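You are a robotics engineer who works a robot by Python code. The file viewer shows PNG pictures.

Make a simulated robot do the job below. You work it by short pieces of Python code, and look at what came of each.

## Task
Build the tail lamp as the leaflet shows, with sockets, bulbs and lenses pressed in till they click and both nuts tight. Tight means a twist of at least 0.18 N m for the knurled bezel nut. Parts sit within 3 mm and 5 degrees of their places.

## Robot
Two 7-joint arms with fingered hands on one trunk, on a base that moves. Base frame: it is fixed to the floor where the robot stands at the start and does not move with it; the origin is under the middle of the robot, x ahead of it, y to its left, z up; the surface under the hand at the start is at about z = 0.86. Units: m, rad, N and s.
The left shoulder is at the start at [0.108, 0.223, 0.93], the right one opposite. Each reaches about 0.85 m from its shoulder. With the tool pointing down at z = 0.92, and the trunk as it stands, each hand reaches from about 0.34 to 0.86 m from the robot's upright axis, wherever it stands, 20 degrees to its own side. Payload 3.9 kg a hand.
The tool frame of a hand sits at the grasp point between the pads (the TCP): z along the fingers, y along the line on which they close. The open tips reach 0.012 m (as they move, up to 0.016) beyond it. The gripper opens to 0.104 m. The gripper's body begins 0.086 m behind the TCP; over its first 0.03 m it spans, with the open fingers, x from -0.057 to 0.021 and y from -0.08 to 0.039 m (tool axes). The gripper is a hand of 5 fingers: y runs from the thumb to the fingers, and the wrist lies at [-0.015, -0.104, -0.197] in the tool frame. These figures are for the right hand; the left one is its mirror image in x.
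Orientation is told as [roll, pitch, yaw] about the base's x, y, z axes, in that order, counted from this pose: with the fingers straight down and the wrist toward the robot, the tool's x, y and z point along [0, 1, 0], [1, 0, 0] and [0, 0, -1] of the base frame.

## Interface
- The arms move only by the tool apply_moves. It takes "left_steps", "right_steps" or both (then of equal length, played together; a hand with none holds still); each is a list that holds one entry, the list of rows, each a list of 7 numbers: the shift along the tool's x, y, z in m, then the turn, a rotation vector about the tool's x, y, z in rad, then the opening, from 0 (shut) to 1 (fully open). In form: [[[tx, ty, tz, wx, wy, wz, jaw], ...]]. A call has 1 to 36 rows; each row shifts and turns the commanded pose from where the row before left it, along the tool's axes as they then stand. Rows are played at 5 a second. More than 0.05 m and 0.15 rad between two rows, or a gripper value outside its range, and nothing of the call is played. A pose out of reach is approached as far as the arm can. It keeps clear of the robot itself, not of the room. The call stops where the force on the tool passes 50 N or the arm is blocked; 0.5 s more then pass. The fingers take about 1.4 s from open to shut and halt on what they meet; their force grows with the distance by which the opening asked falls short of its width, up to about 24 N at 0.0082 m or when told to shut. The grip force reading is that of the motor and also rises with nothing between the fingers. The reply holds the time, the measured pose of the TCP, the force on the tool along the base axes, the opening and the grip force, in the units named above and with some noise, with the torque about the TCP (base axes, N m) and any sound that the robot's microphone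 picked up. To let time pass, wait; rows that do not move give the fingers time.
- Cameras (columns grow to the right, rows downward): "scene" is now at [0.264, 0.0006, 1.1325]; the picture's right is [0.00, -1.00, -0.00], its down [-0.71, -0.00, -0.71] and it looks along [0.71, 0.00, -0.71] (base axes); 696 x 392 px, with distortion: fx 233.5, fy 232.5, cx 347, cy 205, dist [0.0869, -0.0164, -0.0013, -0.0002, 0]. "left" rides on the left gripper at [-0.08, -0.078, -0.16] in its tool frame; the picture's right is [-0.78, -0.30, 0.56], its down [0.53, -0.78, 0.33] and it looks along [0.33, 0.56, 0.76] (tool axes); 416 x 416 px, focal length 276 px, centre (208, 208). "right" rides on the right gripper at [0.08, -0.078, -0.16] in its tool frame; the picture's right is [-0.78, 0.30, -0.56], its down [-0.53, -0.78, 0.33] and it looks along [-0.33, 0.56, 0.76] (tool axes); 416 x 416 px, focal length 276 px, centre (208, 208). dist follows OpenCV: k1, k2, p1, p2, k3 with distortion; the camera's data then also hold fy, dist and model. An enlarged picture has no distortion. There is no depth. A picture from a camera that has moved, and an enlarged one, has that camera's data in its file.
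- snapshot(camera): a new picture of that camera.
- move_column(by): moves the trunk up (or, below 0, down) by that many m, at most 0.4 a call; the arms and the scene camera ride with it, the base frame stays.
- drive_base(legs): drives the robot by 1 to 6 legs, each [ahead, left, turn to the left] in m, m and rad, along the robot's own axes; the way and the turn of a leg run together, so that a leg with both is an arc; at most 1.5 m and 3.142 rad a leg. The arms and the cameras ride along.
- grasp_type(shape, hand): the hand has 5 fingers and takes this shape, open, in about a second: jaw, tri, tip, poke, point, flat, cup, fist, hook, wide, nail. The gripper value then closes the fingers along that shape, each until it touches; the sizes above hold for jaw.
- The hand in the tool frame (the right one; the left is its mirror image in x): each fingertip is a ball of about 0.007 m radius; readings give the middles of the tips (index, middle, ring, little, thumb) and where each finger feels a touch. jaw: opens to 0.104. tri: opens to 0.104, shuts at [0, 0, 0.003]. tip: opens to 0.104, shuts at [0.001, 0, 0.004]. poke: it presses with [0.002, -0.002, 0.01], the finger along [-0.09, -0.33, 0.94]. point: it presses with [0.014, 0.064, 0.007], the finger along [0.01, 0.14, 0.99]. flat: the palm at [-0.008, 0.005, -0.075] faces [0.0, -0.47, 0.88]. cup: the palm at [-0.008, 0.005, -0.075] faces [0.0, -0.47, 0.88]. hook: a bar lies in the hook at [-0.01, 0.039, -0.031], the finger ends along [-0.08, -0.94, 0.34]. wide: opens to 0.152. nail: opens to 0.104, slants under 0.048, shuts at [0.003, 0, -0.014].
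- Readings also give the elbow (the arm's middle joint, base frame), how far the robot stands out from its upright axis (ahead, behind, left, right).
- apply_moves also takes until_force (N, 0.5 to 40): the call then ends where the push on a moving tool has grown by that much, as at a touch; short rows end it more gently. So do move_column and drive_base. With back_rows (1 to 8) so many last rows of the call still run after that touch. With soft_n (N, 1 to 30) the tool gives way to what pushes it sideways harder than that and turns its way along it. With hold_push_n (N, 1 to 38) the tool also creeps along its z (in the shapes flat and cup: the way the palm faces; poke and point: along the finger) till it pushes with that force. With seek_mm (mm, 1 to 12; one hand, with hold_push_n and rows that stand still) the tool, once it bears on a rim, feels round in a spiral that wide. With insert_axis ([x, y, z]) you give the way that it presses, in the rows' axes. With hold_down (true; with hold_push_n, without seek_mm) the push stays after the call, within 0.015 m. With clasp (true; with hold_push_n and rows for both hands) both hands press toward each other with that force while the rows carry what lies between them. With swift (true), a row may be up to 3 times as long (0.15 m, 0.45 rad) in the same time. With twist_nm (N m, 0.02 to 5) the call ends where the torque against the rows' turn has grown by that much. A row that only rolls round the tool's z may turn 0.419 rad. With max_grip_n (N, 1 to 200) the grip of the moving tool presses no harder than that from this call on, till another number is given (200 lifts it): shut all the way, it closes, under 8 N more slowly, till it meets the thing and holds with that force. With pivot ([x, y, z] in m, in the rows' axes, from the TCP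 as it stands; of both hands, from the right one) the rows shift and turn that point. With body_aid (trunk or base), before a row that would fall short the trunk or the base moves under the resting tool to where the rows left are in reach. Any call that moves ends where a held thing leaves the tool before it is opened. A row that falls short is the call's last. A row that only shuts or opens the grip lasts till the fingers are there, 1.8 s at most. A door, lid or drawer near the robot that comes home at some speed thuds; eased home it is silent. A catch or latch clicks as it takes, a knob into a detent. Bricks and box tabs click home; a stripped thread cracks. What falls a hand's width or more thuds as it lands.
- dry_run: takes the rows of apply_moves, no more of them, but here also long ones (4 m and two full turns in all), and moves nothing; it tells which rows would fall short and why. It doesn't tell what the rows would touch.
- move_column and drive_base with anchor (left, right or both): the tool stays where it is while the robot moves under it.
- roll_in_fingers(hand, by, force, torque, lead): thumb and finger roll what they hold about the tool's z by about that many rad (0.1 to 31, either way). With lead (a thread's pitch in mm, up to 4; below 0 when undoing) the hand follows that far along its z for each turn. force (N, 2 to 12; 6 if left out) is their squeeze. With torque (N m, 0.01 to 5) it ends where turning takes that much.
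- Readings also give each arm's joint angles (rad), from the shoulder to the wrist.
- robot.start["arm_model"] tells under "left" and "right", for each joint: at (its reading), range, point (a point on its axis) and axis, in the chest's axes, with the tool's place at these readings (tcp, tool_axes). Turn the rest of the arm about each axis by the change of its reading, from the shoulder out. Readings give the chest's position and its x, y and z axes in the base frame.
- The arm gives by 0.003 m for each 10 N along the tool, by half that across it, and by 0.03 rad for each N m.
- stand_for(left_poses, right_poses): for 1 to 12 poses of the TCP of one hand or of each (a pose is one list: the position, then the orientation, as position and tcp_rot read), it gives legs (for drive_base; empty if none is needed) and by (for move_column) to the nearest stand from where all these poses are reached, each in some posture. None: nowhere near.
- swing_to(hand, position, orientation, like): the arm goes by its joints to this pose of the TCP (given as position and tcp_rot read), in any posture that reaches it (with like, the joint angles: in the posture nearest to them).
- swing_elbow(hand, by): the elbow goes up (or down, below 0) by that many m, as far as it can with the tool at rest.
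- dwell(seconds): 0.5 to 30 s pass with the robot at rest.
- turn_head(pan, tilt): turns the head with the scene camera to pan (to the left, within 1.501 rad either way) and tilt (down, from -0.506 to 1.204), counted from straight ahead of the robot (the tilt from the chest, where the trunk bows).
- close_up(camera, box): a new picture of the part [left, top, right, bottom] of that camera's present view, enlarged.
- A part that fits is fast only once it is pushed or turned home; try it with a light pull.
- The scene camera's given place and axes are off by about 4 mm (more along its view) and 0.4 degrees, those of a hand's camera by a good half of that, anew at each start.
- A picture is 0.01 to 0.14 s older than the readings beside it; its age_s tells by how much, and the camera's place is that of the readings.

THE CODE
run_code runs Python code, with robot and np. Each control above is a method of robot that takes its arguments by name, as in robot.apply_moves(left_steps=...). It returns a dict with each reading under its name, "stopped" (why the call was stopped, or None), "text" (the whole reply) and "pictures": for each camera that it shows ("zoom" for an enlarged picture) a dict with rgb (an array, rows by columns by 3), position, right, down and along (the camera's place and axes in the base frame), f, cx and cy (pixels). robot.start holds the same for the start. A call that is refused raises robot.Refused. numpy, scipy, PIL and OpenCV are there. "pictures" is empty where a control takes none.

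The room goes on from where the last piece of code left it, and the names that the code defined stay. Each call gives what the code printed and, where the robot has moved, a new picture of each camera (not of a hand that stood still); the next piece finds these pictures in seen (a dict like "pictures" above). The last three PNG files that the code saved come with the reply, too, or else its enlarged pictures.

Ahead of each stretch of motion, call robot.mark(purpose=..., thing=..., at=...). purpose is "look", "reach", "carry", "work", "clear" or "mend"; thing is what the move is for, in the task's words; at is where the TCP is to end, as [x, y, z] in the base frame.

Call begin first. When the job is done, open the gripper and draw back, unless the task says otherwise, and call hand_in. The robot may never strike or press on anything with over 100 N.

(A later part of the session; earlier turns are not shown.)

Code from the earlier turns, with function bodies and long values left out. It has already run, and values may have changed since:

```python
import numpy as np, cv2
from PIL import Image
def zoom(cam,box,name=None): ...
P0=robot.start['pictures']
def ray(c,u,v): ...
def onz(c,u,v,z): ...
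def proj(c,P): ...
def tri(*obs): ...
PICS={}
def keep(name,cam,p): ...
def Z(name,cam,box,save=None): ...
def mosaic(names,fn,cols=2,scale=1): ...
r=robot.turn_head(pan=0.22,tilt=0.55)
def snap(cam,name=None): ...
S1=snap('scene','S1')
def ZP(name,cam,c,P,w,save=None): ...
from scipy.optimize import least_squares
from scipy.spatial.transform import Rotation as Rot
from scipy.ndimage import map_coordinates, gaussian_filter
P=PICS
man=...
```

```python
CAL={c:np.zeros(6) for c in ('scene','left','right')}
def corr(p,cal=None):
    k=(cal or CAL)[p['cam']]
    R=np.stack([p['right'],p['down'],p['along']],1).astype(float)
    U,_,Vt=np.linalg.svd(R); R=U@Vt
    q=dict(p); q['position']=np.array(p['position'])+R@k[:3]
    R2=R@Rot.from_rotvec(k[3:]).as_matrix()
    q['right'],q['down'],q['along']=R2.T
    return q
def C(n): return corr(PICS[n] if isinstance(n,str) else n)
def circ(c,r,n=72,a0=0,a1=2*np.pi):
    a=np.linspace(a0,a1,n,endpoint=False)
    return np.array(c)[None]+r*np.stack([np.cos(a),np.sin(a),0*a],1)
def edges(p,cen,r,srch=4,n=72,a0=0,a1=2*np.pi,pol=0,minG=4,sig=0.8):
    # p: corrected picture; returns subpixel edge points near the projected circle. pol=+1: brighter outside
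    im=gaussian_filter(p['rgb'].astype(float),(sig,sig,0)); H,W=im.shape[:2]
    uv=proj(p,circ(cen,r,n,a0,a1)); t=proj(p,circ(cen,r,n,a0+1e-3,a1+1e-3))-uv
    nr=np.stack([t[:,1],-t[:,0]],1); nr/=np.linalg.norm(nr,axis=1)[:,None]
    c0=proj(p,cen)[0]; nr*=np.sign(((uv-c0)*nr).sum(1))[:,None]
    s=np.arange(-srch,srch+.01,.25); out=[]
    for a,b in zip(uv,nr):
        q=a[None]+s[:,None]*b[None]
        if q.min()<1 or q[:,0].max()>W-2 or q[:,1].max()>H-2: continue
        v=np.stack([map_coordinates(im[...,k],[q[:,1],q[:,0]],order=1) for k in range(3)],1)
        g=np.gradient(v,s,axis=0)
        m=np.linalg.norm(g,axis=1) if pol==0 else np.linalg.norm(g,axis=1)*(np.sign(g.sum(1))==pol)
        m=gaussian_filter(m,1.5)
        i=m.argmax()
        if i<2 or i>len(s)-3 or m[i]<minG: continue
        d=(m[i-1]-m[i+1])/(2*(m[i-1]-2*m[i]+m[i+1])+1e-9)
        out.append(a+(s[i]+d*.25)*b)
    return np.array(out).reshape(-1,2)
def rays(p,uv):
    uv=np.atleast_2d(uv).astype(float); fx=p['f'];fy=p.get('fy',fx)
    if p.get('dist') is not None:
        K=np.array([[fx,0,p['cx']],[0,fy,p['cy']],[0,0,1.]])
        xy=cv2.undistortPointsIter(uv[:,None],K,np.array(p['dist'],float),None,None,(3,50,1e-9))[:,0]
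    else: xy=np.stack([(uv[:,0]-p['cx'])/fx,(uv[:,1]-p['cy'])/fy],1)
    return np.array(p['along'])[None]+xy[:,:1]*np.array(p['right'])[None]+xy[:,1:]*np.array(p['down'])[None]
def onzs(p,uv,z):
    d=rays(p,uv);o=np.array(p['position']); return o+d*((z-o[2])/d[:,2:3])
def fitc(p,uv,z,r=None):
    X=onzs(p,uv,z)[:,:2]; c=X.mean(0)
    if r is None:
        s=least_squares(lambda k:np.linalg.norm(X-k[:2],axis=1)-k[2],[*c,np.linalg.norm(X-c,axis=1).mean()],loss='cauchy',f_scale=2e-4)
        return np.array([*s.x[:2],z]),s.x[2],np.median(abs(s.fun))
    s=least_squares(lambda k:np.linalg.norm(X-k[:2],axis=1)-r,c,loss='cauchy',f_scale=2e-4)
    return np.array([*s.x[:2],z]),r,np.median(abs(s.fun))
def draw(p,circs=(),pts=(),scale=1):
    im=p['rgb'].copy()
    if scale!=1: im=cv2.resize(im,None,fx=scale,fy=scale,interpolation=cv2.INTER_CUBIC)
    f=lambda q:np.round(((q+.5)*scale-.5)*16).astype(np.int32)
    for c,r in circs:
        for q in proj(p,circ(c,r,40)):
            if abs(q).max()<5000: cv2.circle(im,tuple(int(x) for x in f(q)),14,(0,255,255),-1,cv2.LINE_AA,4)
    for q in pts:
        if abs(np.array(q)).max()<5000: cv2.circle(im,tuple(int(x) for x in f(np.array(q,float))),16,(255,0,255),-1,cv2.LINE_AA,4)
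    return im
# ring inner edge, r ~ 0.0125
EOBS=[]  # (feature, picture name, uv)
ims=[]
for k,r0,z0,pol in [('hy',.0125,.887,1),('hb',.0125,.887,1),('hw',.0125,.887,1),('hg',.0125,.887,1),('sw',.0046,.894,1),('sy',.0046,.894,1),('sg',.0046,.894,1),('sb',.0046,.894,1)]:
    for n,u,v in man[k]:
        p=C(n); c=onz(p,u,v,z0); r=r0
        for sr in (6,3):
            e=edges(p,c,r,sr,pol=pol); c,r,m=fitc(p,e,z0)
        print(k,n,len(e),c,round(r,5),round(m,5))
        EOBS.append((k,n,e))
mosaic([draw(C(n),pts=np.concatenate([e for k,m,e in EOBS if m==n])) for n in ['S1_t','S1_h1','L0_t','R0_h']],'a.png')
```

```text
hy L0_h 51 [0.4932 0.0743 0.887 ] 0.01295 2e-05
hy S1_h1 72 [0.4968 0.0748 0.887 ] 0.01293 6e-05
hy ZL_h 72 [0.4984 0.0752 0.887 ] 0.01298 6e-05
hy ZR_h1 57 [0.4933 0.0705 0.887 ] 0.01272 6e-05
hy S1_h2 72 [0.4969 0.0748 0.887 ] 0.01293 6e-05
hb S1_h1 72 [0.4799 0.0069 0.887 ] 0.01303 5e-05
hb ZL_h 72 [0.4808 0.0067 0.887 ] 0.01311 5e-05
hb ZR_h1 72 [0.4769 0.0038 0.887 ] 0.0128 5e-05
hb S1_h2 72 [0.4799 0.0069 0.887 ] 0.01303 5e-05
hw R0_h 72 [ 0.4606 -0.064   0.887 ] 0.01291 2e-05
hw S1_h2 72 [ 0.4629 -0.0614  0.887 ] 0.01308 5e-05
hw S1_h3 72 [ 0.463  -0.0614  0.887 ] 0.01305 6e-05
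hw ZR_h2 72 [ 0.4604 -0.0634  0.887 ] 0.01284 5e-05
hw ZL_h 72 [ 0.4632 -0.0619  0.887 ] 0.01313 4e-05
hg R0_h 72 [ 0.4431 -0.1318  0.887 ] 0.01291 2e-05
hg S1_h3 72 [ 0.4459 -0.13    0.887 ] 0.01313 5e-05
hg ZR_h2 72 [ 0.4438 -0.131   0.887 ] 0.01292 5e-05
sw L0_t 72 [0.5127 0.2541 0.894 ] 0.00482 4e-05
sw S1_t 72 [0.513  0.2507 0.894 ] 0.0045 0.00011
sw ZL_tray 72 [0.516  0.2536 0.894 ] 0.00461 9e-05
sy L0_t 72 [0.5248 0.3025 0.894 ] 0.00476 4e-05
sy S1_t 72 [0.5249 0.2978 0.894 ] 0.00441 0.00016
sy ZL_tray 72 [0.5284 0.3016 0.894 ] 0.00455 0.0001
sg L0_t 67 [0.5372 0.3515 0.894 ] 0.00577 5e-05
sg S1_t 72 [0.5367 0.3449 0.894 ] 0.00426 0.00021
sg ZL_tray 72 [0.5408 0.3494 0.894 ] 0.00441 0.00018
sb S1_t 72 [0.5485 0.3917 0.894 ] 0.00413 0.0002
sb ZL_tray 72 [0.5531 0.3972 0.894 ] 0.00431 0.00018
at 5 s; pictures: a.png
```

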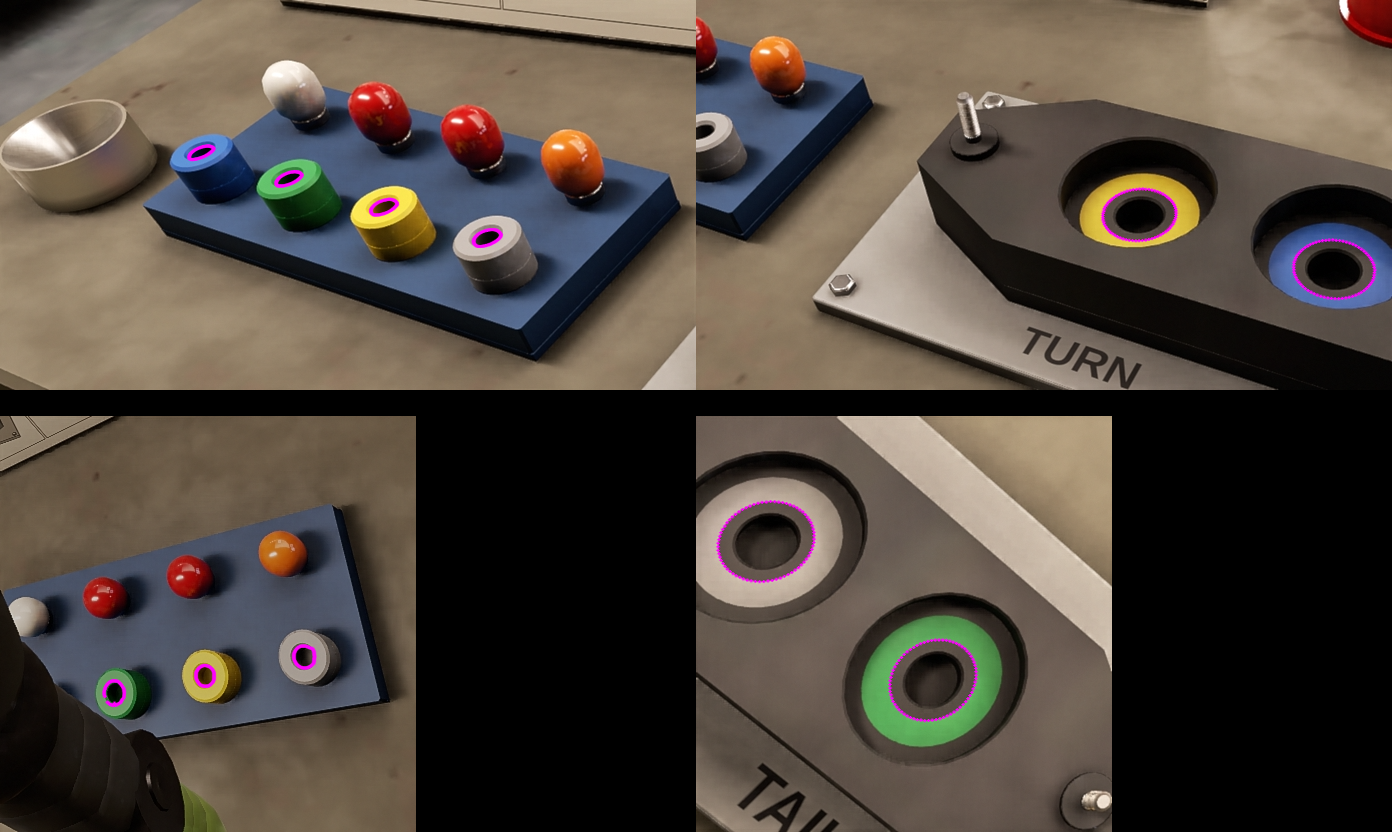

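```python
OBS=[] # (feature, picture, u, v, sigma in m)
zg={'h':.887,'s':.894}
for k,n,e in EOBS:
    p=C(n); c,r,m=fitc(p,e,zg[k[0]]); u,v=proj(p,c)[0]
    OBS.append((k,n,u,v,3e-4 if k[0]=='h' else 4e-4))
for k in ('studL','studR','trayA','trayB'):
    for n,u,v in man[k]: OBS.append((k,n,u,v,7e-4))
more={'b1':[('L0_h',38,137),('S1_h1',298,101)],'b2':[('S1_h1',146,283),('ZL_h',77,139)],
'b3':[('R0_s',306,76),('ZR_stud',312,151),('ZR_h2',551,70),('R0_r',71,355)],'b4':[('R0_s',87,362),('ZR_h2',631,264)],
'c1':[('L0_h',215,113),('S1_h1',403,99),('ZL_h',247,65)],'c2':[('L0_h',126,300),('S1_h1',221,162),('ZL_h',133,85)],
'c3':[('L0_h',309,344),('S1_h1',296,238)],
'c4':[('R0_s',227,146),('ZR_stud',318,184),('ZR_h2',554,89)],'c5':[('R0_s',166,225),('ZR_stud',353,274),('ZR_h2',575,145),('S1_h3',594,273)]}
for k,v in more.items():
    print(k,*tri(*[(C(n),u,w) for n,u,w in v]))
    for n,u,w in v: OBS.append((k,n,u,w,8e-4))
FEAT={}
def BA(verbose=True,extra=None):
    names=sorted({o[0] for o in OBS})
    for k in names:
        if k not in FEAT:
            ob=[(C(n),u,v) for kk,n,u,v,s in OBS if kk==k]
            FEAT[k]=tri(*ob)[0] if len(ob)>1 else onz(*ob[0],0.89)
    cams=['scene','left','right']
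    x0=np.concatenate([CAL[c] for c in cams]+[FEAT[k] for k in names])
    pri={'scene':np.array([.003,.003,.005,.005,.005,.005]),'left':np.array([.002,.002,.003,.003,.003,.003]),'right':np.array([.002,.002,.003,.003,.003,.003])}
    # rays in camera axes
    D=[]
    for k,n,u,v,s in OBS:
        p=PICS[n]; R=np.stack([p['right'],p['down'],p['along']],1).astype(float); U,_,Vt=np.linalg.svd(R); R=U@Vt
        q=dict(p); q.update(right=np.array([1.,0,0]),down=np.array([0,1.,0]),along=np.array([0,0,1.]))
        d=rays(q,[u,v])[0]; D.append((names.index(k),cams.index(p['cam']),R,np.array(p['position']),d,s))
    fi=np.array([d[0] for d in D]);ci=np.array([d[1] for d in D]);Rs=np.array([d[2] for d in D]);Os=np.array([d[3] for d in D]);ds=np.array([d[4] for d in D]);ss=np.array([d[5] for d in D])
    def geo(x):
        K=x[:18].reshape(3,6); X=x[18:].reshape(-1,3)
        dR=Rot.from_rotvec(K[:,3:]).as_matrix()
        Y=np.einsum('nji,nj->ni',Rs,X[fi]-Os)-K[ci,:3]
        Y=np.einsum('nji,nj->ni',dR[ci],Y)
        return (Y[:,:2]-ds[:,:2]*Y[:,2:])/np.linalg.norm(ds,axis=1)[:,None]**.5
    def res(x):
        F=dict(zip(names,x[18:].reshape(-1,3)))
        out=[(geo(x)/ss[:,None]).ravel()]+[x[6*i:6*i+6]/pri[c] for i,c in enumerate(cams)]
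        for grp in (['hy','hb','hw','hg'],['sw','sy','sg','sb']):
            a,b,c,d=[F[g] for g in grp]
            out+= [(a-2*b+c)/1e-4,(b-2*c+d)/1e-4,[(a[2]-d[2])/1e-4]]
        out+=[((F['studL']+F['studR'])-(F['hy']+F['hg']))[:2]/4e-4,[(F['studL'][2]-F['studR'][2])/3e-4]]
        for a,b in [('trayA','trayB'),('b1','b2'),('b1','b3'),('b1','b4'),('c1','c2'),('c1','c3'),('c1','c4'),('c1','c5')]: out.append([(F[a][2]-F[b][2])/3e-4])
        if extra: out+=extra(F)
        return np.concatenate(out)
    s=least_squares(res,x0,loss='soft_l1',x_scale=1e-3)
    for i,c in enumerate(cams): CAL[c]=s.x[6*i:6*i+6]
    cov=np.linalg.pinv(s.jac.T@s.jac); sd=np.sqrt(np.diag(cov))
    for i,k in enumerate(names):
        FEAT[k]=s.x[18+3*i:21+3*i]
        if verbose: print(k,FEAT[k],(sd[18+3*i:21+3*i]*1000).round(1))
    print({c:(CAL[c]*1000).round(1) for c in cams})
    g=np.linalg.norm(geo(s.x),axis=1)*1000
    print('rms mm',np.sqrt((g**2).mean()).round(2),'worst',[(OBS[i][0],OBS[i][1],g[i].round(1)) for i in np.argsort(-g)[:6]])
BA()
```

```text
b1 [0.5704 0.1525 0.8725] [1.2, 1.2]
b2 [0.4738 0.1866 0.86  ] [0.7, 0.7]
b3 [ 0.4732 -0.2376  0.871 ] [0.2, 0.3, 0.4, 0.4]
b4 [ 0.3654 -0.2099  0.8707] [0.5, 0.5]
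c1 [0.5385 0.0976 0.9035] [1.6, 1.1, 1.2]
c2 [0.4976 0.1551 0.9022] [1.1, 0.8, 0.7]
c3 [0.4631 0.1168 0.9031] [0.3, 0.3]
c4 [ 0.4374 -0.2128  0.9005] [0.7, 0.3, 0.6]
c5 [ 0.4095 -0.2057  0.899 ] [1.4, 0.1, 0.8, 1.3]
b1 [0.5719 0.1531 0.8711] [3.  1.7 3.6]
b2 [0.4634 0.1809 0.8711] [2.3 1.9 3.6]
b3 [ 0.4726 -0.2351  0.8711] [2.1 2.3 3.6]
b4 [ 0.3645 -0.2075  0.8711] [1.4 2.1 3.6]
c1 [0.5407 0.0978 0.9003] [2.7 1.4 3.3]
c2 [0.4989 0.1558 0.9003] [2.3 1.6 3.3]
c3 [0.4649 0.1174 0.9004] [2.1 1.5 3.3]
c4 [ 0.4368 -0.2109  0.9004] [1.9 2.1 3.3]
c5 [ 0.4078 -0.2033  0.9003] [1.6 2.  3.3]
hb [0.4771 0.0067 0.8884] [2.1 0.9 3.3]
hg [ 0.4425 -0.1289  0.8884] [1.8 1.4 3.3]
hw [ 0.4598 -0.0611  0.8884] [1.9 1.1 3.3]
hy [0.4944 0.0745 0.8884] [2.2 1.1 3.3]
sb [0.5517 0.3992 0.8932] [2.8 3.4 3.3]
sg [0.5393 0.3507 0.8932] [2.7 3.  3.3]
studL [0.5104 0.1375 0.9219] [2.4 1.4 3.1]
studR [ 0.4264 -0.192   0.9219] [1.7 1.9 3.1]
sw [0.5145 0.2539 0.8932] [2.4 2.2 3.3]
sy [0.5269 0.3023 0.8932] [2.6 2.6 3.3]
trayA [0.5745 0.2126 0.878 ] [3.  2.1 3.5]
trayB [0.487  0.2346 0.878 ] [2.3 2.2 3.5]
{'scene': array([  2.8,  -0.5,  -2.2,  -4.3, -10. ,   5.6]), 'left': array([ 0.1, -0.6,  1.7,  2. ,  0.6,  0.8]), 'right': array([-1.5, -1. , -1.7,  0.7, -1.4,  0.4])}
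rms mm 0.3 worst [('c1', 'L0_h', np.float64(0.9)), ('trayB', 'L0_t', np.float64(0.8)), ('c5', 'ZR_h2', np.float64(0.8)), ('c2', 'ZL_h', np.float64(0.7)), ('c1', 'ZL_h', np.float64(0.6)), ('c3', 'S1_h1', np.float64(0.6))]
at 5 s; pictures: none, as the robot has not moved
```

```python
def fit_it(n,c,r,z,srs=(5,3),**kw):
    p=C(n); c=np.array([c[0],c[1],z])
    for sr in srs:
        e=edges(p,c,r,sr,**kw); c,r,m=fitc(p,e,z)
    return c,round(r,5),round(m,5),len(e)
ZP('S1_hw','scene',C('S1'),FEAT['hw'],116)
ZP('S1_sw','scene',C('S1'),FEAT['sw']+[0.025,0.01,0],80)
print('pocket top',fit_it('S1_hw',FEAT['hw'],.0305,.9004,minG=2))
print('pocket top',fit_it('R0_h',FEAT['hg'],.0305,.9004,minG=2))
print('hole',fit_it('S1_hw',FEAT['hw'],.009,.8884,minG=2))
print('ring outer',fit_it('R0_h',FEAT['hg'],.0225,.8884))
print('socket',fit_it('L0_t',FEAT['sw'],.0125,.892))
f=FEAT
im1=draw(C('S1_hw'),[(f['hw'],.008),(f['hw'],.009),(f['hw']+[0,0,.012],.0295),(f['hw']+[0,0,.012],.0305),(f['hw'],.029)],scale=2)
im2=draw(C('S1_sw'),[(f['sw'],.011),(f['sw']-[0,0,.0155],.0125),(f['sy']-[0,0,.001],.012),(f['sy']-[0,0,.016],.012)],scale=2)
Image.fromarray(im1).save('a.png');Image.fromarray(im2).save('b.png')
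```

```text
code12:44: RuntimeWarning: Mean of empty slice.
  X=onzs(p,uv,z)[:,:2]; c=X.mean(0)
numpy/_core/_methods.py:136: RuntimeWarning: invalid value encountered in divide
  ret = um.true_divide(
code12:46: RuntimeWarning: Mean of empty slice.
  s=least_squares(lambda k:np.linalg.norm(X-k[:2],axis=1)-k[2],[*c,np.linalg.norm(X-c,axis=1).mean()],loss='cauchy',f_scale=2e-4)
numpy/_core/_methods.py:144: RuntimeWarning: invalid value encountered in scalar divide
  ret = ret.dtype.type(ret / rcount)
Traceback (most recent call last):
  File "code14", line 9, in <module>
    print('pocket top',fit_it('S1_hw',FEAT['hw'],.0305,.9004,minG=2))
                       ~~~~~~^^^^^^^^^^^^^^^^^^^^^^^^^^^^^^^^^^^^^^^
  File "code14", line 5, in fit_it
    e=edges(p,c,r,sr,**kw); c,r,m=fitc(p,e,z)
                                  ~~~~^^^^^^^
  File "code12", line 46, in fitc
    s=least_squares(lambda k:np.linalg.norm(X-k[:2],axis=1)-k[2],[*c,np.linalg.norm(X-c,axis=1).mean()],loss='cauchy',f_scale=2e-4)
ValueError: Initial guess is outside of provided bounds
at 5 s; pictures: 042_zoom.png, 043_zoom.png
```

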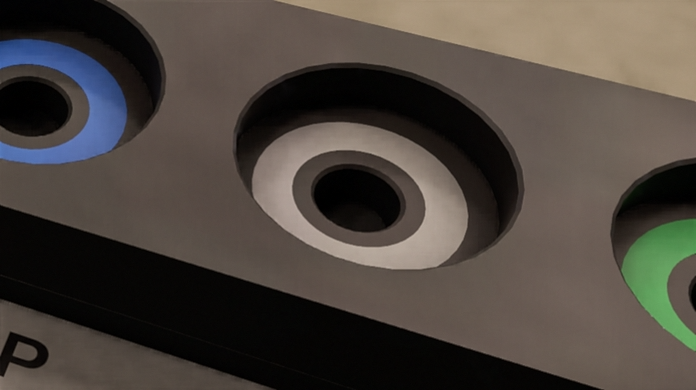

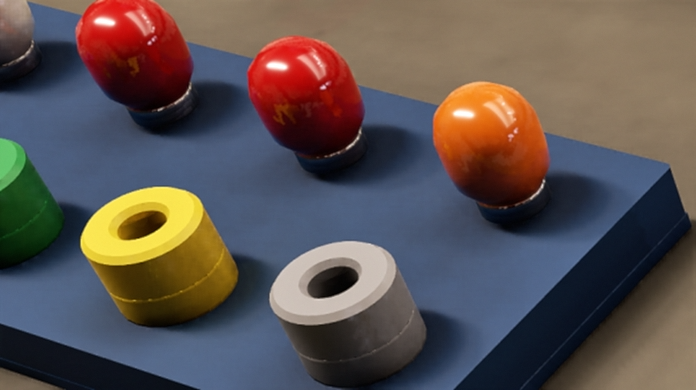

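```python
f=FEAT
def rad(n,c,pts,z): return [round(float(np.linalg.norm((onz(C(n),u,v,z)-c)[:2])),4) for u,v in pts]
print('pocket top',rad('S1_hw',f['hw'],[(234,135),(524,197),(350,63),(400,269)],.9004))
print('pocket inner',rad('S1_hw',f['hw'],[(517,190),(350,70)],.8994))
print('hole top',rad('S1_hw',f['hw'],[(311,192),(406,203),(355,163),(362,232)],.8884))
print('hole inner',rad('S1_hw',f['hw'],[(315,195),(400,205),(355,168)],.8876))
print('sock top',rad('S1_sw',f['sw'],[(277,290),(388,265),(345,244),(320,315)],f['sw'][2]))
print('sock chamf',rad('S1_sw',f['sw'],[(271,300),(396,270),(325,325)],f['sw'][2]-.0015))
print('sock hole',rad('S1_sw',f['sw'],[(299,285),(366,271)],f['sw'][2]),rad('S1_sw',f['sw'],[(306,289),(358,277)],f['sw'][2]-.0015))
ob=tri((C('L0_t'),283,137),(C('S1_sw'),490,143),(C('ZL_tray'),531,193)); print('orange bulb centre',ob)
print('red1',tri((C('L0_t'),190,161),(C('S1_sw'),305,96),(C('ZL_tray'),437,155)))
print('red2',tri((C('L0_t'),105,181),(C('S1_t'),379,113),(C('ZL_tray'),356,123)))
print('white',tri((C('L0_t'),28,200),(C('S1_t'),293,90),(C('ZL_tray'),286,95)))
b=ob[0]
cs=[(f['sw'],.0105),(f['sw']-[0,0,.016],.012),(f['sw']-[0,0,.0015],.012),(f['sy']-[0,0,.016],.012)]
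cs+=[([b[0],b[1],z],r) for z,r in [(b[2]+.003,.0105),(b[2]-.003,.0105),(.878,.007),(.882,.007)]]
im2=draw(C('S1_sw'),cs,pts=proj(C('S1_sw'),[b+[0,0,.013]]),scale=2)
Image.fromarray(im2).save('b.png')
```

```text
pocket top [0.027, 0.0274, 0.0268, 0.0274]
pocket inner [0.0264, 0.0257]
hole top [0.0091, 0.0093, 0.0092, 0.0094]
hole inner [0.0081, 0.0084, 0.0085]
sock top [0.0105, 0.0106, 0.0112, 0.0096]
sock chamf [0.0122, 0.0116, 0.0107]
sock hole [0.0064, 0.0065] [0.0058, 0.0047]
orange bulb centre (array([0.5609, 0.2421, 0.8915]), [0.3, 0.3, 0.1])
red1 (array([0.5725, 0.29  , 0.8921]), [0.0, 0.2, 0.2])
red2 (array([0.585 , 0.3383, 0.8919]), [0.3, 0.2, 0.1])
white (array([0.5968, 0.3859, 0.8924]), [0.3, 0.3, 0.2])
at 5 s; pictures: b.png
```

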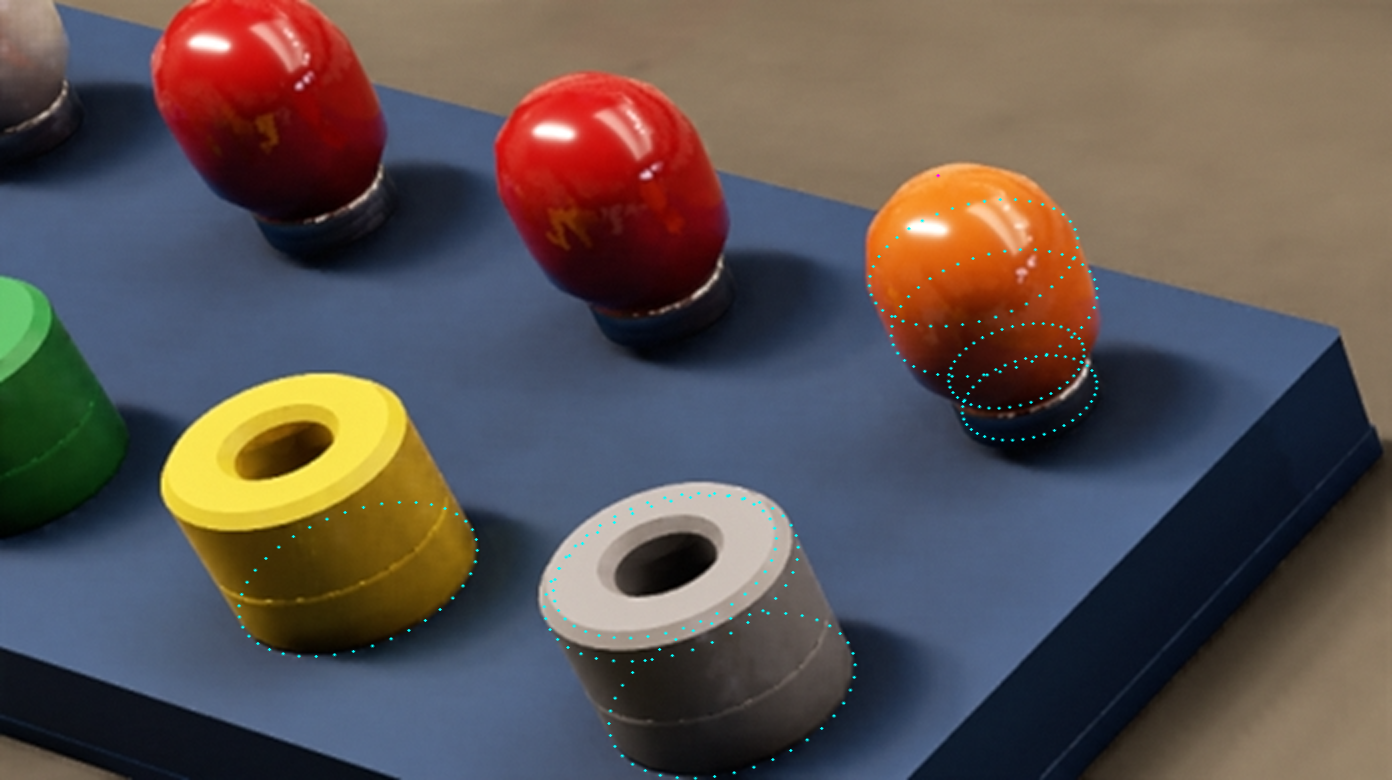

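```python
R00=np.array([[0,1,0],[1,0,0],[0,0,-1.]]).T
def RM(rpy): return Rot.from_euler('xyz',rpy).as_matrix()@R00
def RPY(R): return Rot.from_matrix(R@R00.T).as_euler('xyz')
def yawR(deg,pitch=0,roll=0): return RM(np.radians([roll,pitch,deg]))
ST={}
JAW={'left':1.0,'right':1.0}
LOG=[]
def upd(r):
    for k,v in r.items():
        if k not in('pictures',): ST[k]=v
    LOG.append({k:v for k,v in r.items() if k!='pictures'})
    return r
upd(r)
def pose(h): return np.array(ST[h+'_position'],float),RM(ST[h+'_tcp_rot'])
def rows_from(p,R,seq):
    rows=[]
    for q,Q,j in seq:
        t=R.T@(q-p); w=Rot.from_matrix(R.T@Q).as_rotvec()
        rows.append([float(x) for x in (*t,*w,j)]); p,R=q,Q
    return rows
def plan(p,R,j0,wps,v=0.04,w=0.12,blend=0.03,ease=(2,3),start=True):
    # wps: list of (pos,R or None,jaw or None); rounded corners, eased speed; v,w per row
    Ps=[np.array(p,float)]+[np.array(a[0],float) for a in wps]
    L=[np.linalg.norm(b-a) for a,b in zip(Ps,Ps[1:])]
    Rs=[R]+[a[1] for a in wps]; Js=[j0]+[a[2] for a in wps]
    if Rs[-1] is None: Rs[-1]=[x for x in Rs if x is not None][-1]
    if Js[-1] is None: Js[-1]=[x for x in Js if x is not None][-1]
    s=np.r_[0,np.cumsum(np.maximum(L,1e-4))]
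    u=np.linspace(0,s[-1],600); Pa=np.array(Ps)
    X=np.stack([np.interp(u,s,Pa[:,k]) for k in range(3)],1)
    for i in range(1,len(Ps)-1):
        b=min(blend,L[i-1]*(0.5 if i>1 else .9),L[i]*(0.5 if i<len(Ps)-2 else .9))
        if b<1e-4: continue
        m=(u>s[i]-b)&(u<s[i]+b); t=((u[m]-s[i]+b)/(2*b))[:,None]
        A=Ps[i]+(Ps[i-1]-Ps[i])*b/L[i-1];B=Ps[i]+(Ps[i+1]-Ps[i])*b/L[i]
        X[m]=(1-t)**2*A+2*t*(1-t)*Ps[i]+t*t*B
    from scipy.spatial.transform import Slerp
    ii=[i for i,x in enumerate(Rs) if x is not None]
    RR=Slerp(s[ii],Rot.from_matrix([Rs[i] for i in ii]))(np.clip(u,0,s[-1]))
    ii=[i for i,x in enumerate(Js) if x is not None]; J=np.interp(u,s[ii],[Js[i] for i in ii])
    d=np.maximum(np.linalg.norm(np.diff(X,axis=0),axis=1)/v,(RR[:-1].inv()*RR[1:]).magnitude()/w)+1e-9
    c=np.r_[0,np.cumsum(d)]
    for n in range(1,200):
        k=np.arange(n); sp=np.minimum(1,np.minimum((k+1)/(ease[0]+1),(n-k)/(ease[1]+1)))
        if sp.sum()>=c[-1]: break
    tt=np.cumsum(sp)/sp.sum()*c[-1]
    idx=np.interp(tt,c,np.arange(len(c)))
    out=[]
    for x in idx:
        i=min(int(x),len(c)-2);a=x-i
        out.append((X[i]*(1-a)+X[i+1]*a,(RR[i]*Rot.from_rotvec(a*(RR[i].inv()*RR[i+1]).as_rotvec())).as_matrix(),float(np.clip(J[i]*(1-a)+J[i+1]*a,0,1))))
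    return out
def brief(h,r=None):
    r=r or ST
    print(h,'t',r.get('time'),'pos',r[h+'_position'],'rot',r[h+'_tcp_rot'],'F',r[h+'_ft_force'],'T',r[h+'_torque'],'w',r[h+'_grip_width'],'gf',r[h+'_finger_force'],'stop:',r.get('stopped'))
    known=('time','left_','right_','trunk','robot x','stands','chest','head')
    for l in r['text'].split('\n'):
        if not l.startswith(known) or 'touch' in l or 'mean' in l: print('   |',l)
def play(h,rows,quiet=False,**kw):
    r=None
    while rows:
        r=upd(robot.apply_moves(**{h+'_steps':[rows[:36]]},**kw)); JAW[h]=rows[:36][-1][6]; rows=rows[36:]
        if r['stopped']: break
    if not quiet: brief(h,r)
    return r
def go(h,wps,v=0.04,w=0.12,blend=0.03,ease=(2,3),dry=False,quiet=False,**kw):
    p,R=pose(h); rows=rows_from(p,R,plan(p,R,JAW[h],wps,v,w,blend,ease))
    if dry:
        print(len(rows),'rows:',robot.dry_run(**{h+'_steps':[rows[:36]]})['text']); return
    return play(h,rows,quiet,**kw)
def dry(h,poses):
    p,R=pose(h); rows=rows_from(p,R,[(np.array(a,float),b,0.5) for a,b in poses])
    print(robot.dry_run(**{h+'_steps':[rows]})['text'])
f=FEAT
Y=yawR(-14)
dry('left',[(f['sy']+[0,0,.06],Y),(f['sy'],Y),(f['sy']+[0,0,.05],Y),(f['hy']+[0,0,.06],Y),(f['hy']+[0,0,.015],Y),(f['hb']+[0,0,.015],Y),(f['hw']+[0,0,.015],Y),(f['hg']+[0,0,.015],Y),(f['hg']+[0,0,.07],Y),(f['sb'],Y),([.597,.386,.895],Y),([.555,.48,.875],Y)])
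Y2=yawR(-40)
dry('left',[(f['sy']+[0,0,.06],Y),(f['hy']+[0,0,.06],Y2),(f['hy']+[0,0,.015],Y2),(f['hb']+[0,0,.015],Y2),(f['hw']+[0,0,.015],Y2),(f['hg']+[0,0,.015],Y2),(f['hg']+[0,0,.07],Y2),(f['sb'],Y2)])
```

```text
Traceback (most recent call last):
  File "code16", line 14, in <module>
    upd(r)
    ~~~^^^
  File "code16", line 10, in upd
    for k,v in r.items():
               ^^^^^^^
AttributeError: 'numpy.float64' object has no attribute 'items'. Did you mean: 'item'?
at 5 s; pictures: none, as the robot has not moved
```

```python
rr=robot.snapshot(camera='left'); print(rr.keys()); print(rr['text'][:300])
upd(robot.start); upd(rr)
def pose(h): return np.array(ST[h+'_position'],float),RM(ST[h+'_tcp_rot'])
def rows_from(p,R,seq):
    rows=[]
    for q,Q,j in seq:
        t=R.T@(q-p); w=Rot.from_matrix(R.T@Q).as_rotvec()
        rows.append([float(x) for x in (*t,*w,j)]); p,R=q,Q
    return rows
from scipy.spatial.transform import Slerp
def plan(p,R,j0,wps,v=0.04,w=0.12,blend=0.03,ease=(2,3)):
    Ps=[np.array(p,float)]+[np.array(a[0],float) for a in wps]
    L=[max(np.linalg.norm(b-a),1e-4) for a,b in zip(Ps,Ps[1:])]
    Rs=[R]+[a[1] for a in wps]; Js=[j0]+[a[2] for a in wps]
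    if Rs[-1] is None: Rs[-1]=[x for x in Rs if x is not None][-1]
    if Js[-1] is None: Js[-1]=[x for x in Js if x is not None][-1]
    s=np.r_[0,np.cumsum(L)]
    u=np.linspace(0,s[-1],600); Pa=np.array(Ps)
    X=np.stack([np.interp(u,s,Pa[:,k]) for k in range(3)],1)
    for i in range(1,len(Ps)-1):
        bl=blend[i-1] if isinstance(blend,(list,tuple)) else blend
        b=min(bl,L[i-1]*(0.5 if i>1 else .9),L[i]*(0.5 if i<len(Ps)-2 else .9))
        if b<1e-4: continue
        m=(u>s[i]-b)&(u<s[i]+b); t=((u[m]-s[i]+b)/(2*b))[:,None]
        A=Ps[i]+(Ps[i-1]-Ps[i])*b/L[i-1];B=Ps[i]+(Ps[i+1]-Ps[i])*b/L[i]
        X[m]=(1-t)**2*A+2*t*(1-t)*Ps[i]+t*t*B
    ii=[i for i,x in enumerate(Rs) if x is not None]
    RR=Slerp(s[ii],Rot.from_matrix([Rs[i] for i in ii]))(np.clip(u,0,s[-1]))
    ii=[i for i,x in enumerate(Js) if x is not None]; J=np.interp(u,s[ii],[Js[i] for i in ii])
    d=np.maximum(np.linalg.norm(np.diff(X,axis=0),axis=1)/v,(RR[:-1].inv()*RR[1:]).magnitude()/w)+1e-9
    c=np.r_[0,np.cumsum(d)]
    for n in range(1,200):
        k=np.arange(n); sp=np.minimum(1,np.minimum((k+1)/(ease[0]+1),(n-k)/(ease[1]+1)))
        if sp.sum()>=c[-1]: break
    tt=np.cumsum(sp)/sp.sum()*c[-1]
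    idx=np.interp(tt,c,np.arange(len(c)))
    out=[]
    for x in idx:
        i=min(int(x),len(c)-2);a=x-i
        out.append((X[i]*(1-a)+X[i+1]*a,(RR[i]*Rot.from_rotvec(a*(RR[i].inv()*RR[i+1]).as_rotvec())).as_matrix(),float(np.clip(J[i]*(1-a)+J[i+1]*a,0,1))))
    return out
def brief(h,r=None):
    r=r or ST
    print(h,'t',r.get('time'),'pos',r[h+'_position'],'rot',r[h+'_tcp_rot'],'F',r[h+'_ft_force'],'T',r[h+'_torque'],'w',r[h+'_grip_width'],'gf',r[h+'_finger_force'],'stop:',r.get('stopped'))
    known=('time','left_','right_','trunk','robot x','stands','chest','head')
    for l in r['text'].split('\n'):
        if not l.startswith(known) or 'touch' in l or 'mean' in l: print('   |',l)
def play(h,rows,quiet=False,**kw):
    r=None
    while rows:
        r=upd(robot.apply_moves(**{h+'_steps':[rows[:36]]},**kw)); JAW[h]=rows[:36][-1][6]; rows=rows[36:]
        if r['stopped']: break
    if not quiet: brief(h,r)
    return r
def go(h,wps,v=0.04,w=0.12,blend=0.03,ease=(2,3),dry=False,quiet=False,**kw):
    p,R=pose(h); rows=rows_from(p,R,plan(p,R,JAW[h],wps,v,w,blend,ease))
    if dry:
        print(len(rows),'rows:',robot.dry_run(**{h+'_steps':[rows[:36]]})['text']); return
    return play(h,rows,quiet,**kw)
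def dry(h,poses):
    p,R=pose(h); rows=rows_from(p,R,[(np.array(a,float),b,0.5) for a,b in poses])
    print(robot.dry_run(**{h+'_steps':[rows]})['text'])
f=FEAT
Y=yawR(-14)
dry('left',[(f['sy']+[0,0,.06],Y),(f['sy'],Y),(f['sy']+[0,0,.05],Y),(f['hy']+[0,0,.06],Y),(f['hy']+[0,0,.015],Y),(f['hb']+[0,0,.015],Y),(f['hw']+[0,0,.015],Y),(f['hg']+[0,0,.015],Y),(f['hg']+[0,0,.07],Y),(f['sb'],Y),([.597,.386,.895],Y),([.555,.48,.875],Y)])
Y2=yawR(-40)
dry('left',[(f['sy']+[0,0,.06],Y),(f['hy']+[0,0,.06],Y2),(f['hy']+[0,0,.015],Y2),(f['hb']+[0,0,.015],Y2),(f['hw']+[0,0,.015],Y2),(f['hg']+[0,0,.015],Y2),(f['hg']+[0,0,.07],Y2),(f['sb'],Y2)])
```

```text
dict_keys(['stopped', 'text', 'taken', 'pictures'])
taken
every row is in reach
left fingertips at the last pose, as now bent (base frame): [[0.608, 0.46, 0.873], [0.613, 0.476, 0.872], [0.618, 0.493, 0.876], [0.619, 0.508, 0.895], [0.496, 0.494, 0.874]]
every row is in reach
left fingertips at the last pose, as now bent (base frame): [[0.591, 0.357, 0.891], [0.603, 0.37, 0.89], [0.614, 0.382, 0.894], [0.621, 0.396, 0.913], [0.505, 0.437, 0.892]]
at 5 s; pictures: scene
```

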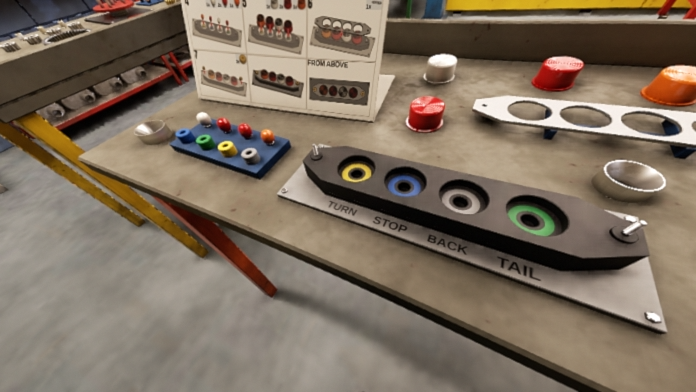

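```python
robot.mark(purpose='reach',thing='yellow socket',at=[float(x) for x in f['sy']])
r=upd(robot.grasp_type(shape='tip',hand='left')); print(r['left_fingertips'],r['left_grip_width'])
Y=yawR(-14)
r=go('left',[(f['sy']+[0,0,.11],Y,0.38),(f['sy']+[0,0,.05],Y,0.36)],v=0.045)
print(r['text'])
```

```text
[[-0.0008, 0.0563, 0.003], [0.0082, -0.0025, -0.0423], [0.0251, -0.0075, -0.0512], [0.0367, -0.0094, -0.0561], [0.0001, -0.0595, 0.0023]] 0.1014
left t 8.8 pos [0.5242, 0.3007, 0.9437] rot [-0.007, -0.002, -0.245] F [-0.2, 0.3, -0.1] T [-0.02, 0.0, 0.0] w 0.0382 gf 0.1 stop: None
   | left joints allow a turn about the tool's z of: [1.92, -2.443]
time: 8.8
left_position: [0.5242, 0.3007, 0.9437]
left_tcp_rot: [-0.007, -0.002, -0.245]
left_ft_force: [-0.2, 0.3, -0.1]
left_torque: [-0.02, 0.0, 0.0]
left_grip_width: 0.0382
left_finger_force: 0.1
left_shape: tip
left_fingertips: [[0.0001, 0.0254, 0.0044], [0.009, -0.004, -0.0468], [0.025, -0.0073, -0.055], [0.0369, -0.0079, -0.0628], [-0.0003, -0.0258, 0.0036]]
left_joint angles: [2.248, 1.183, -1.257, 1.902, 1.588, -1.539, 0.506]
left_elbow: [0.2387, 0.518, 0.9818]
right_position: [0.4718, -0.1728, 1.1867]
right_tcp_rot: [-0.002, 0.002, 0.0]
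right_ft_force: [-0.2, 0.1, -0.8]
right_torque: [0.0, -0.02, -0.05]
right_grip_width: 0.1035
right_finger_force: 0.1
right_shape: jaw
right_fingertips: [[0.0058, 0.0584, 0.0025], [-0.0111, 0.0586, 0.004], [-0.0277, 0.0593, -0.0001], [-0.0431, 0.057, -0.0194], [-0.0005, -0.059, 0.0023]]
right_joint angles: [2.815, 0.546, -1.299, 1.318, -1.452, 2.009, -2.314]
right_elbow: [0.2832, -0.3768, 1.1614]
left joints allow a turn about the tool's z of: [1.92, -2.443]
trunk travel left (down, up): [-0.075, 0.316]
robot x, y, heading: [0.0009, -0.0012, -0.003]
stands out: [0.574, 0.451, 0.592, 0.452]
chest position: [0.0705, 0.0012, 0.9456]
chest axes: [[0.9389, -0.0003, -0.3442], [0.0, 1.0, -0.0008], [0.3442, 0.0008, 0.9389]]
head pan, tilt: [0.22, 0.55]
at 9 s; pictures: scene, left
```

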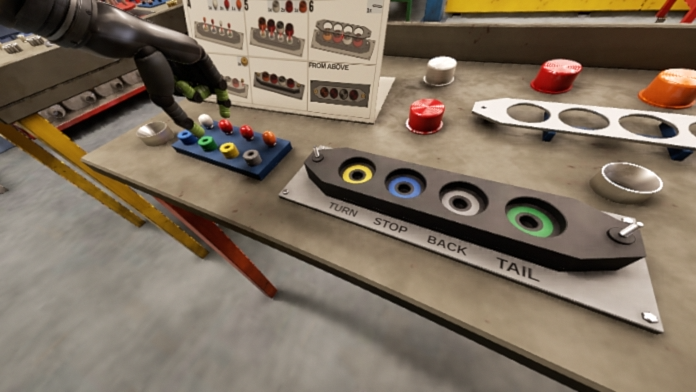

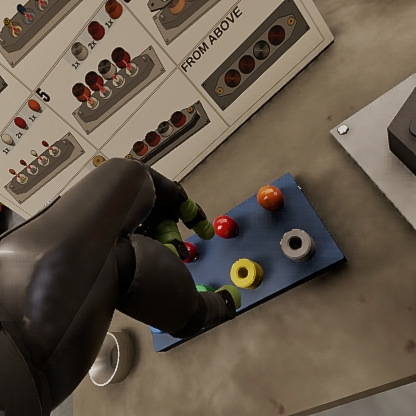

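```python
L1=snap('left','L1'); S2=snap('scene','S2')
# camera pose in the tool frame, from the start
def camtool(h,p,st):
    pp=np.array(st[h+'_position']);R=RM(st[h+'_tcp_rot'])
    Rc=np.stack([p['right'],p['down'],p['along']],1)
    return R.T@(p['position']-pp),R.T@Rc
CT={h:camtool(h,P0[h],robot.start) for h in('left','right')}
print(CT['left'],camtool('left',L1,ST))
def tcp_from_cam(p):
    t,Rt=CT[p['cam']]; Rc=np.stack([p['right'],p['down'],p['along']],1); R=Rot.from_matrix(Rc@Rt.T).as_matrix()
    return p['position']-R@t,R
a,b=tcp_from_cam(L1);print(a,RPY(b))
Z('L1_s','left',[200,205,330,335]);Z('L1_b','left',[175,160,305,290]);Z('L1_p','left',[316,70,416,170]);Z('L1_r','left',[70,300,190,416])
ZP('S2_t','scene',C('S2'),f['sy']+[0,0,.04],200)
mosaic(['L1_s','L1_b','L1_p','L1_r'],'a.png'); mosaic(['S2_t'],'b.png',1,2)
```

```text
(array([-0.0796, -0.0786, -0.1599]), array([[-0.7779,  0.5331,  0.3329],
       [-0.2943, -0.777 ,  0.5565],
       [ 0.5553,  0.3349,  0.7612]])) (array([-0.0811, -0.0765, -0.1588]), array([[-0.7759,  0.5348,  0.3345],
       [-0.2959, -0.7769,  0.5558],
       [ 0.5572,  0.3323,  0.7611]]))
[0.5259 0.2991 0.9427] [-0.0041 -0.0006 -0.246 ]
at 9 s; pictures: a.png, b.png
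```

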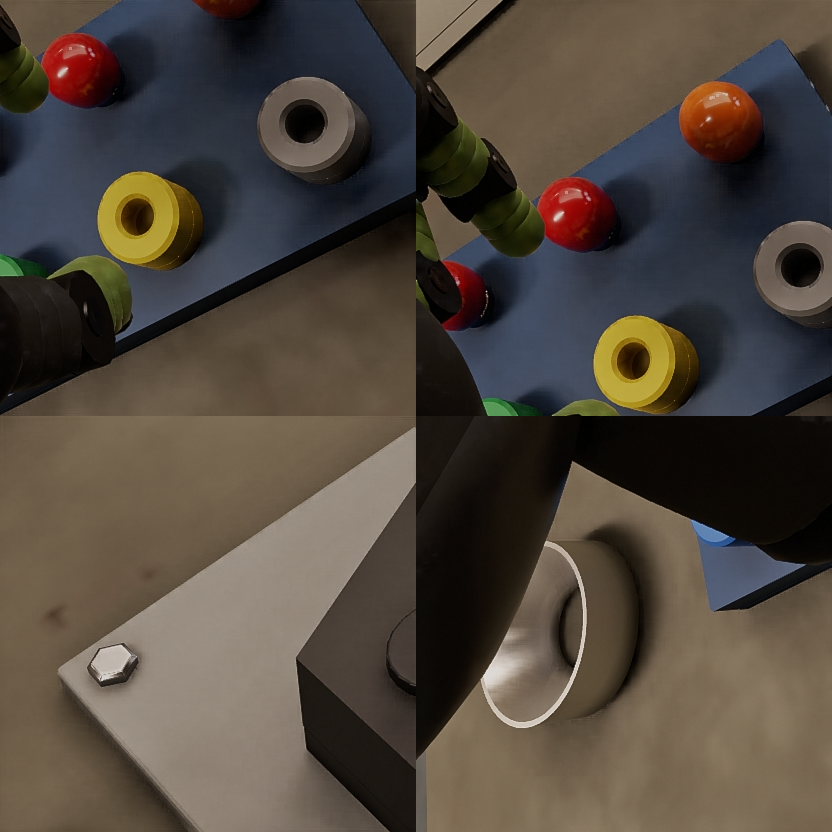

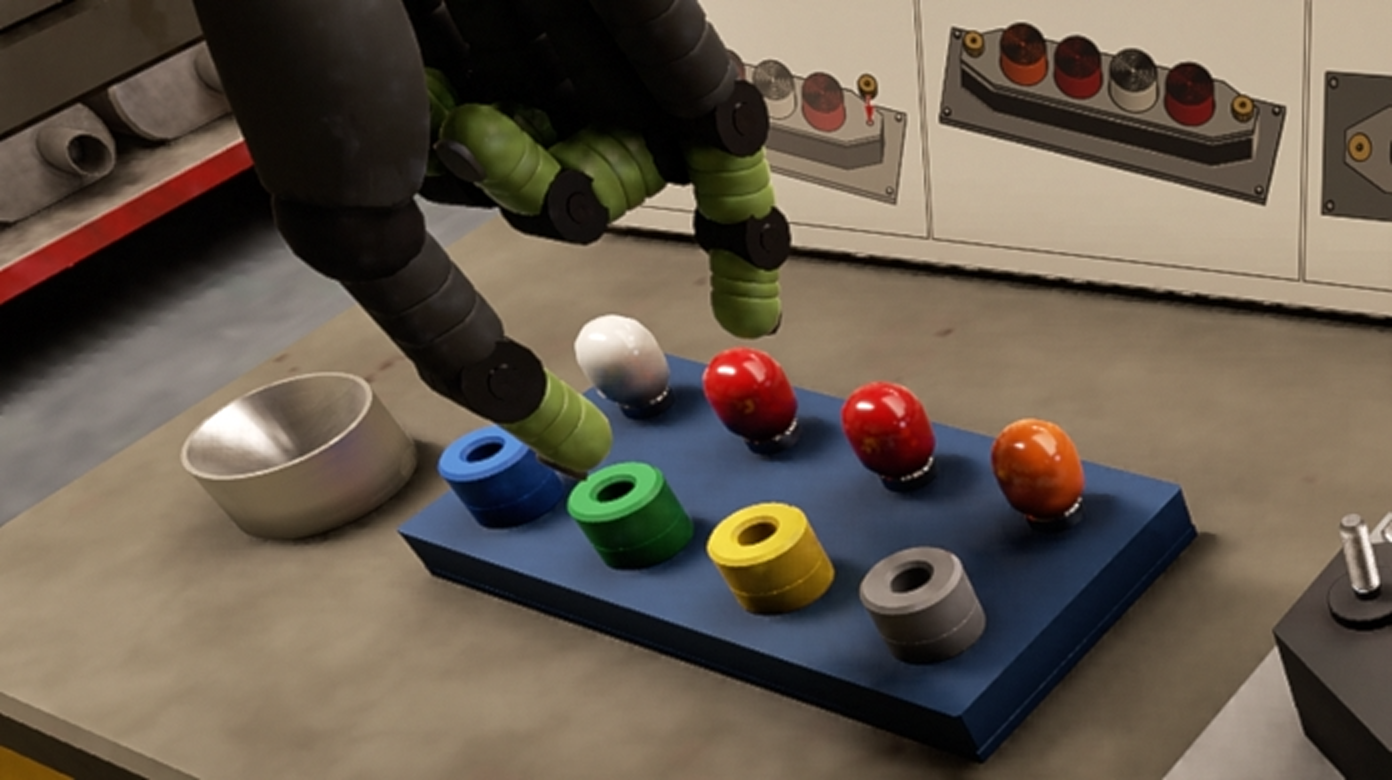

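```python
print(r['pictures'].keys())
for nm,p in [('reply',r['pictures'].get('left')),('seen',seen['left'] if 'left' in seen else None),('L1',L1),('L1_s',PICS['L1_s']),('L1_r',PICS['L1_r'])]:
    if p is None: continue
    p=dict(p);p['cam']='left';a,b=tcp_from_cam(p);print(nm,p['position'],a,RPY(b),p['age_s'])
for nm,p in [('reply',r['pictures'].get('scene')),('S2',S2),('S1',S1)]:
    if p is not None: print(nm,p['position'],p['along'])
```

```text
dict_keys([])
seen [0.4303 0.2417 1.1029] [0.5259 0.2991 0.9427] [-0.0041 -0.0006 -0.246 ] 0.042
L1 [0.4303 0.2417 1.1029] [0.5259 0.2991 0.9427] [-0.0041 -0.0006 -0.246 ] 0.042
L1_s [0.4303 0.2417 1.1029] [0.5259 0.2991 0.9427] [-0.0041 -0.0006 -0.246 ] 0.042
L1_r [0.4303 0.2417 1.1029] [0.5259 0.2991 0.9427] [-0.0041 -0.0006 -0.246 ] 0.042
S2 [0.2539 0.0208 1.1267] [ 0.6014  0.1854 -0.7772]
S1 [0.2558 0.02   1.1238] [ 0.5983  0.1858 -0.7794]
at 9 s; pictures: none, as the robot has not moved
```

```python
print(LOG[-2]['left_position'],LOG[-2]['left_tcp_rot'])
def pose(h): return tcp_from_cam(snap(h))
def addcirc(k,n,r0,z=None,sig=3e-4,srs=(8,4,2.5),c0=None,add=True,**kw):
    c=FEAT[k].copy() if c0 is None else np.array(c0,float)
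    if z is not None: c[2]=z
    p=C(n); r=r0
    for i,sr in enumerate(srs):
        e=edges(p,c,r0,sr,**kw); c,r,m=fitc(p,e,c[2],r0 if i<len(srs)-1 else None)
    u,v=proj(p,c)[0]
    print(k,n,len(e),c,'r',round(r,5),'res',round(m,5),'d',((c-FEAT[k])*1000).round(1) if k in FEAT else '')
    if add:
        OBS[:]=[o for o in OBS if not(o[0]==k and o[1]==n)]; OBS.append((k,n,u,v,sig))
    return e
def addpt(k,n,u,v,sig=5e-4):
    OBS[:]=[o for o in OBS if not(o[0]==k and o[1]==n)]; OBS.append((k,n,u,v,sig))
addpt('sy','L1_s',138,218,3e-4);addpt('sw','L1_s',305,123,3e-4)
addpt('b1','L1_p',113,245);addpt('trayA','L1_b',364,40)
addpt('trayC','L1_r',296,195);addpt('trayC','S2_t',200,265);addpt('trayC','ZL_tray',149,180);addpt('trayC','S1_t',144,206)
addpt('c0','L1_p',297,242);addpt('c0','L0_h',97,215);addpt('c0','S1_h1',251,124)
for k,obs in {'bo':[('L0_t',283,137),('S1_sw',490,143),('ZL_tray',531,193),('L1_b',305,122)],'br1':[('L0_t',190,161),('S1_sw',305,96),('ZL_tray',437,155),('L1_b',162,214)],'br2':[('L0_t',105,181),('S1_t',379,113),('ZL_tray',356,123)],'bw':[('L0_t',28,200),('S1_t',293,90),('ZL_tray',286,95)]}.items():
    for n,u,v in obs: addpt(k,n,u,v,6e-4)
OBS[:]=[o for o in OBS if not(o[0]=='c0' and o[1]=='S1_h1')]
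BA()
e=addcirc('sy','L1_s',.0105,add=False,srs=(3,2)); e2=addcirc('sw','L1_s',.0105,add=False,srs=(3,2))
Image.fromarray(draw(C('L1_s'),[(FEAT[k],r_) for k in('sy','sw') for r_ in(.0065,.0105)],scale=2)).save('a.png')
```

```text
[0.4941, 0.2061, 1.1757] [0.001, 0.002, -0.001]
b1 [0.573  0.1532 0.8698] [1.5 1.  1.9]
b2 [0.4642 0.1812 0.8698] [1.4 1.1 2. ]
b3 [ 0.4732 -0.2361  0.8698] [1.1 1.5 1.9]
b4 [ 0.3648 -0.2084  0.8698] [0.9 1.4 2. ]
bo [0.562  0.2425 0.8903] [1.4 1.1 1.9]
br1 [0.5735 0.2903 0.8909] [1.5 1.2 1.9]
br2 [0.5863 0.3391 0.8906] [1.6 1.5 2. ]
bw [0.5982 0.3867 0.8911] [1.7 1.6 2. ]
c0 [0.529  0.1492 0.8997] [1.2 1.  2.1]
c1 [0.5416 0.0977 0.8993] [1.6 1.  1.9]
c2 [0.4996 0.1559 0.8993] [1.4 1.  1.9]
c3 [0.4655 0.1174 0.8993] [1.3 1.1 1.9]
c4 [ 0.4372 -0.2118  0.8993] [1.1 1.4 1.9]
c5 [ 0.4082 -0.2041  0.8993] [1.  1.4 1.9]
hb [0.4777 0.0064 0.8874] [1.1 0.8 1.8]
hg [ 0.443  -0.1295  0.8874] [1.  1.  1.8]
hw [ 0.4603 -0.0615  0.8874] [1.  0.9 1.8]
hy [0.4951 0.0744 0.8874] [1.2 0.8 1.8]
sb [0.5526 0.3996 0.8921] [1.5 1.5 1.7]
sg [0.5402 0.3512 0.8921] [1.4 1.3 1.7]
studL [0.5111 0.1376 0.921 ] [1.3 0.9 1.8]
studR [ 0.4268 -0.1928  0.921 ] [1.  1.3 1.8]
sw [0.5154 0.2542 0.8921] [1.2 1.  1.7]
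sy [0.5278 0.3027 0.8921] [1.3 1.1 1.7]
trayA [0.5763 0.2135 0.8762] [1.5 1.  1.9]
trayB [0.4882 0.2353 0.8762] [1.3 1.1 1.9]
trayC [0.5368 0.4267 0.8763] [1.8 2.1 2.2]
{'scene': array([ 2.9, -0.4, -1.8, -4.7, -9.3,  6. ]), 'left': array([-0.9, -0.2,  1.5,  4. ,  1.6,  0.1]), 'right': array([-1. , -1.1, -1.5,  0.7, -1. ,  0.4])}
rms mm 0.3 worst [('trayB', 'L0_t', np.float64(1.0)), ('c1', 'L0_h', np.float64(0.9)), ('c5', 'ZR_h2', np.float64(0.8)), ('trayA', 'L0_t', np.float64(0.7)), ('c2', 'ZL_h', np.float64(0.7)), ('c1', 'ZL_h', np.float64(0.6))]
sy L1_s 42 [0.5283 0.3026 0.8921] r 0.01073 res 2e-05 d [ 0.6 -0.1  0. ]
sw L1_s 38 [0.5163 0.2543 0.8921] r 0.01075 res 2e-05 d [0.8 0.1 0. ]
at 9 s; pictures: a.png
```

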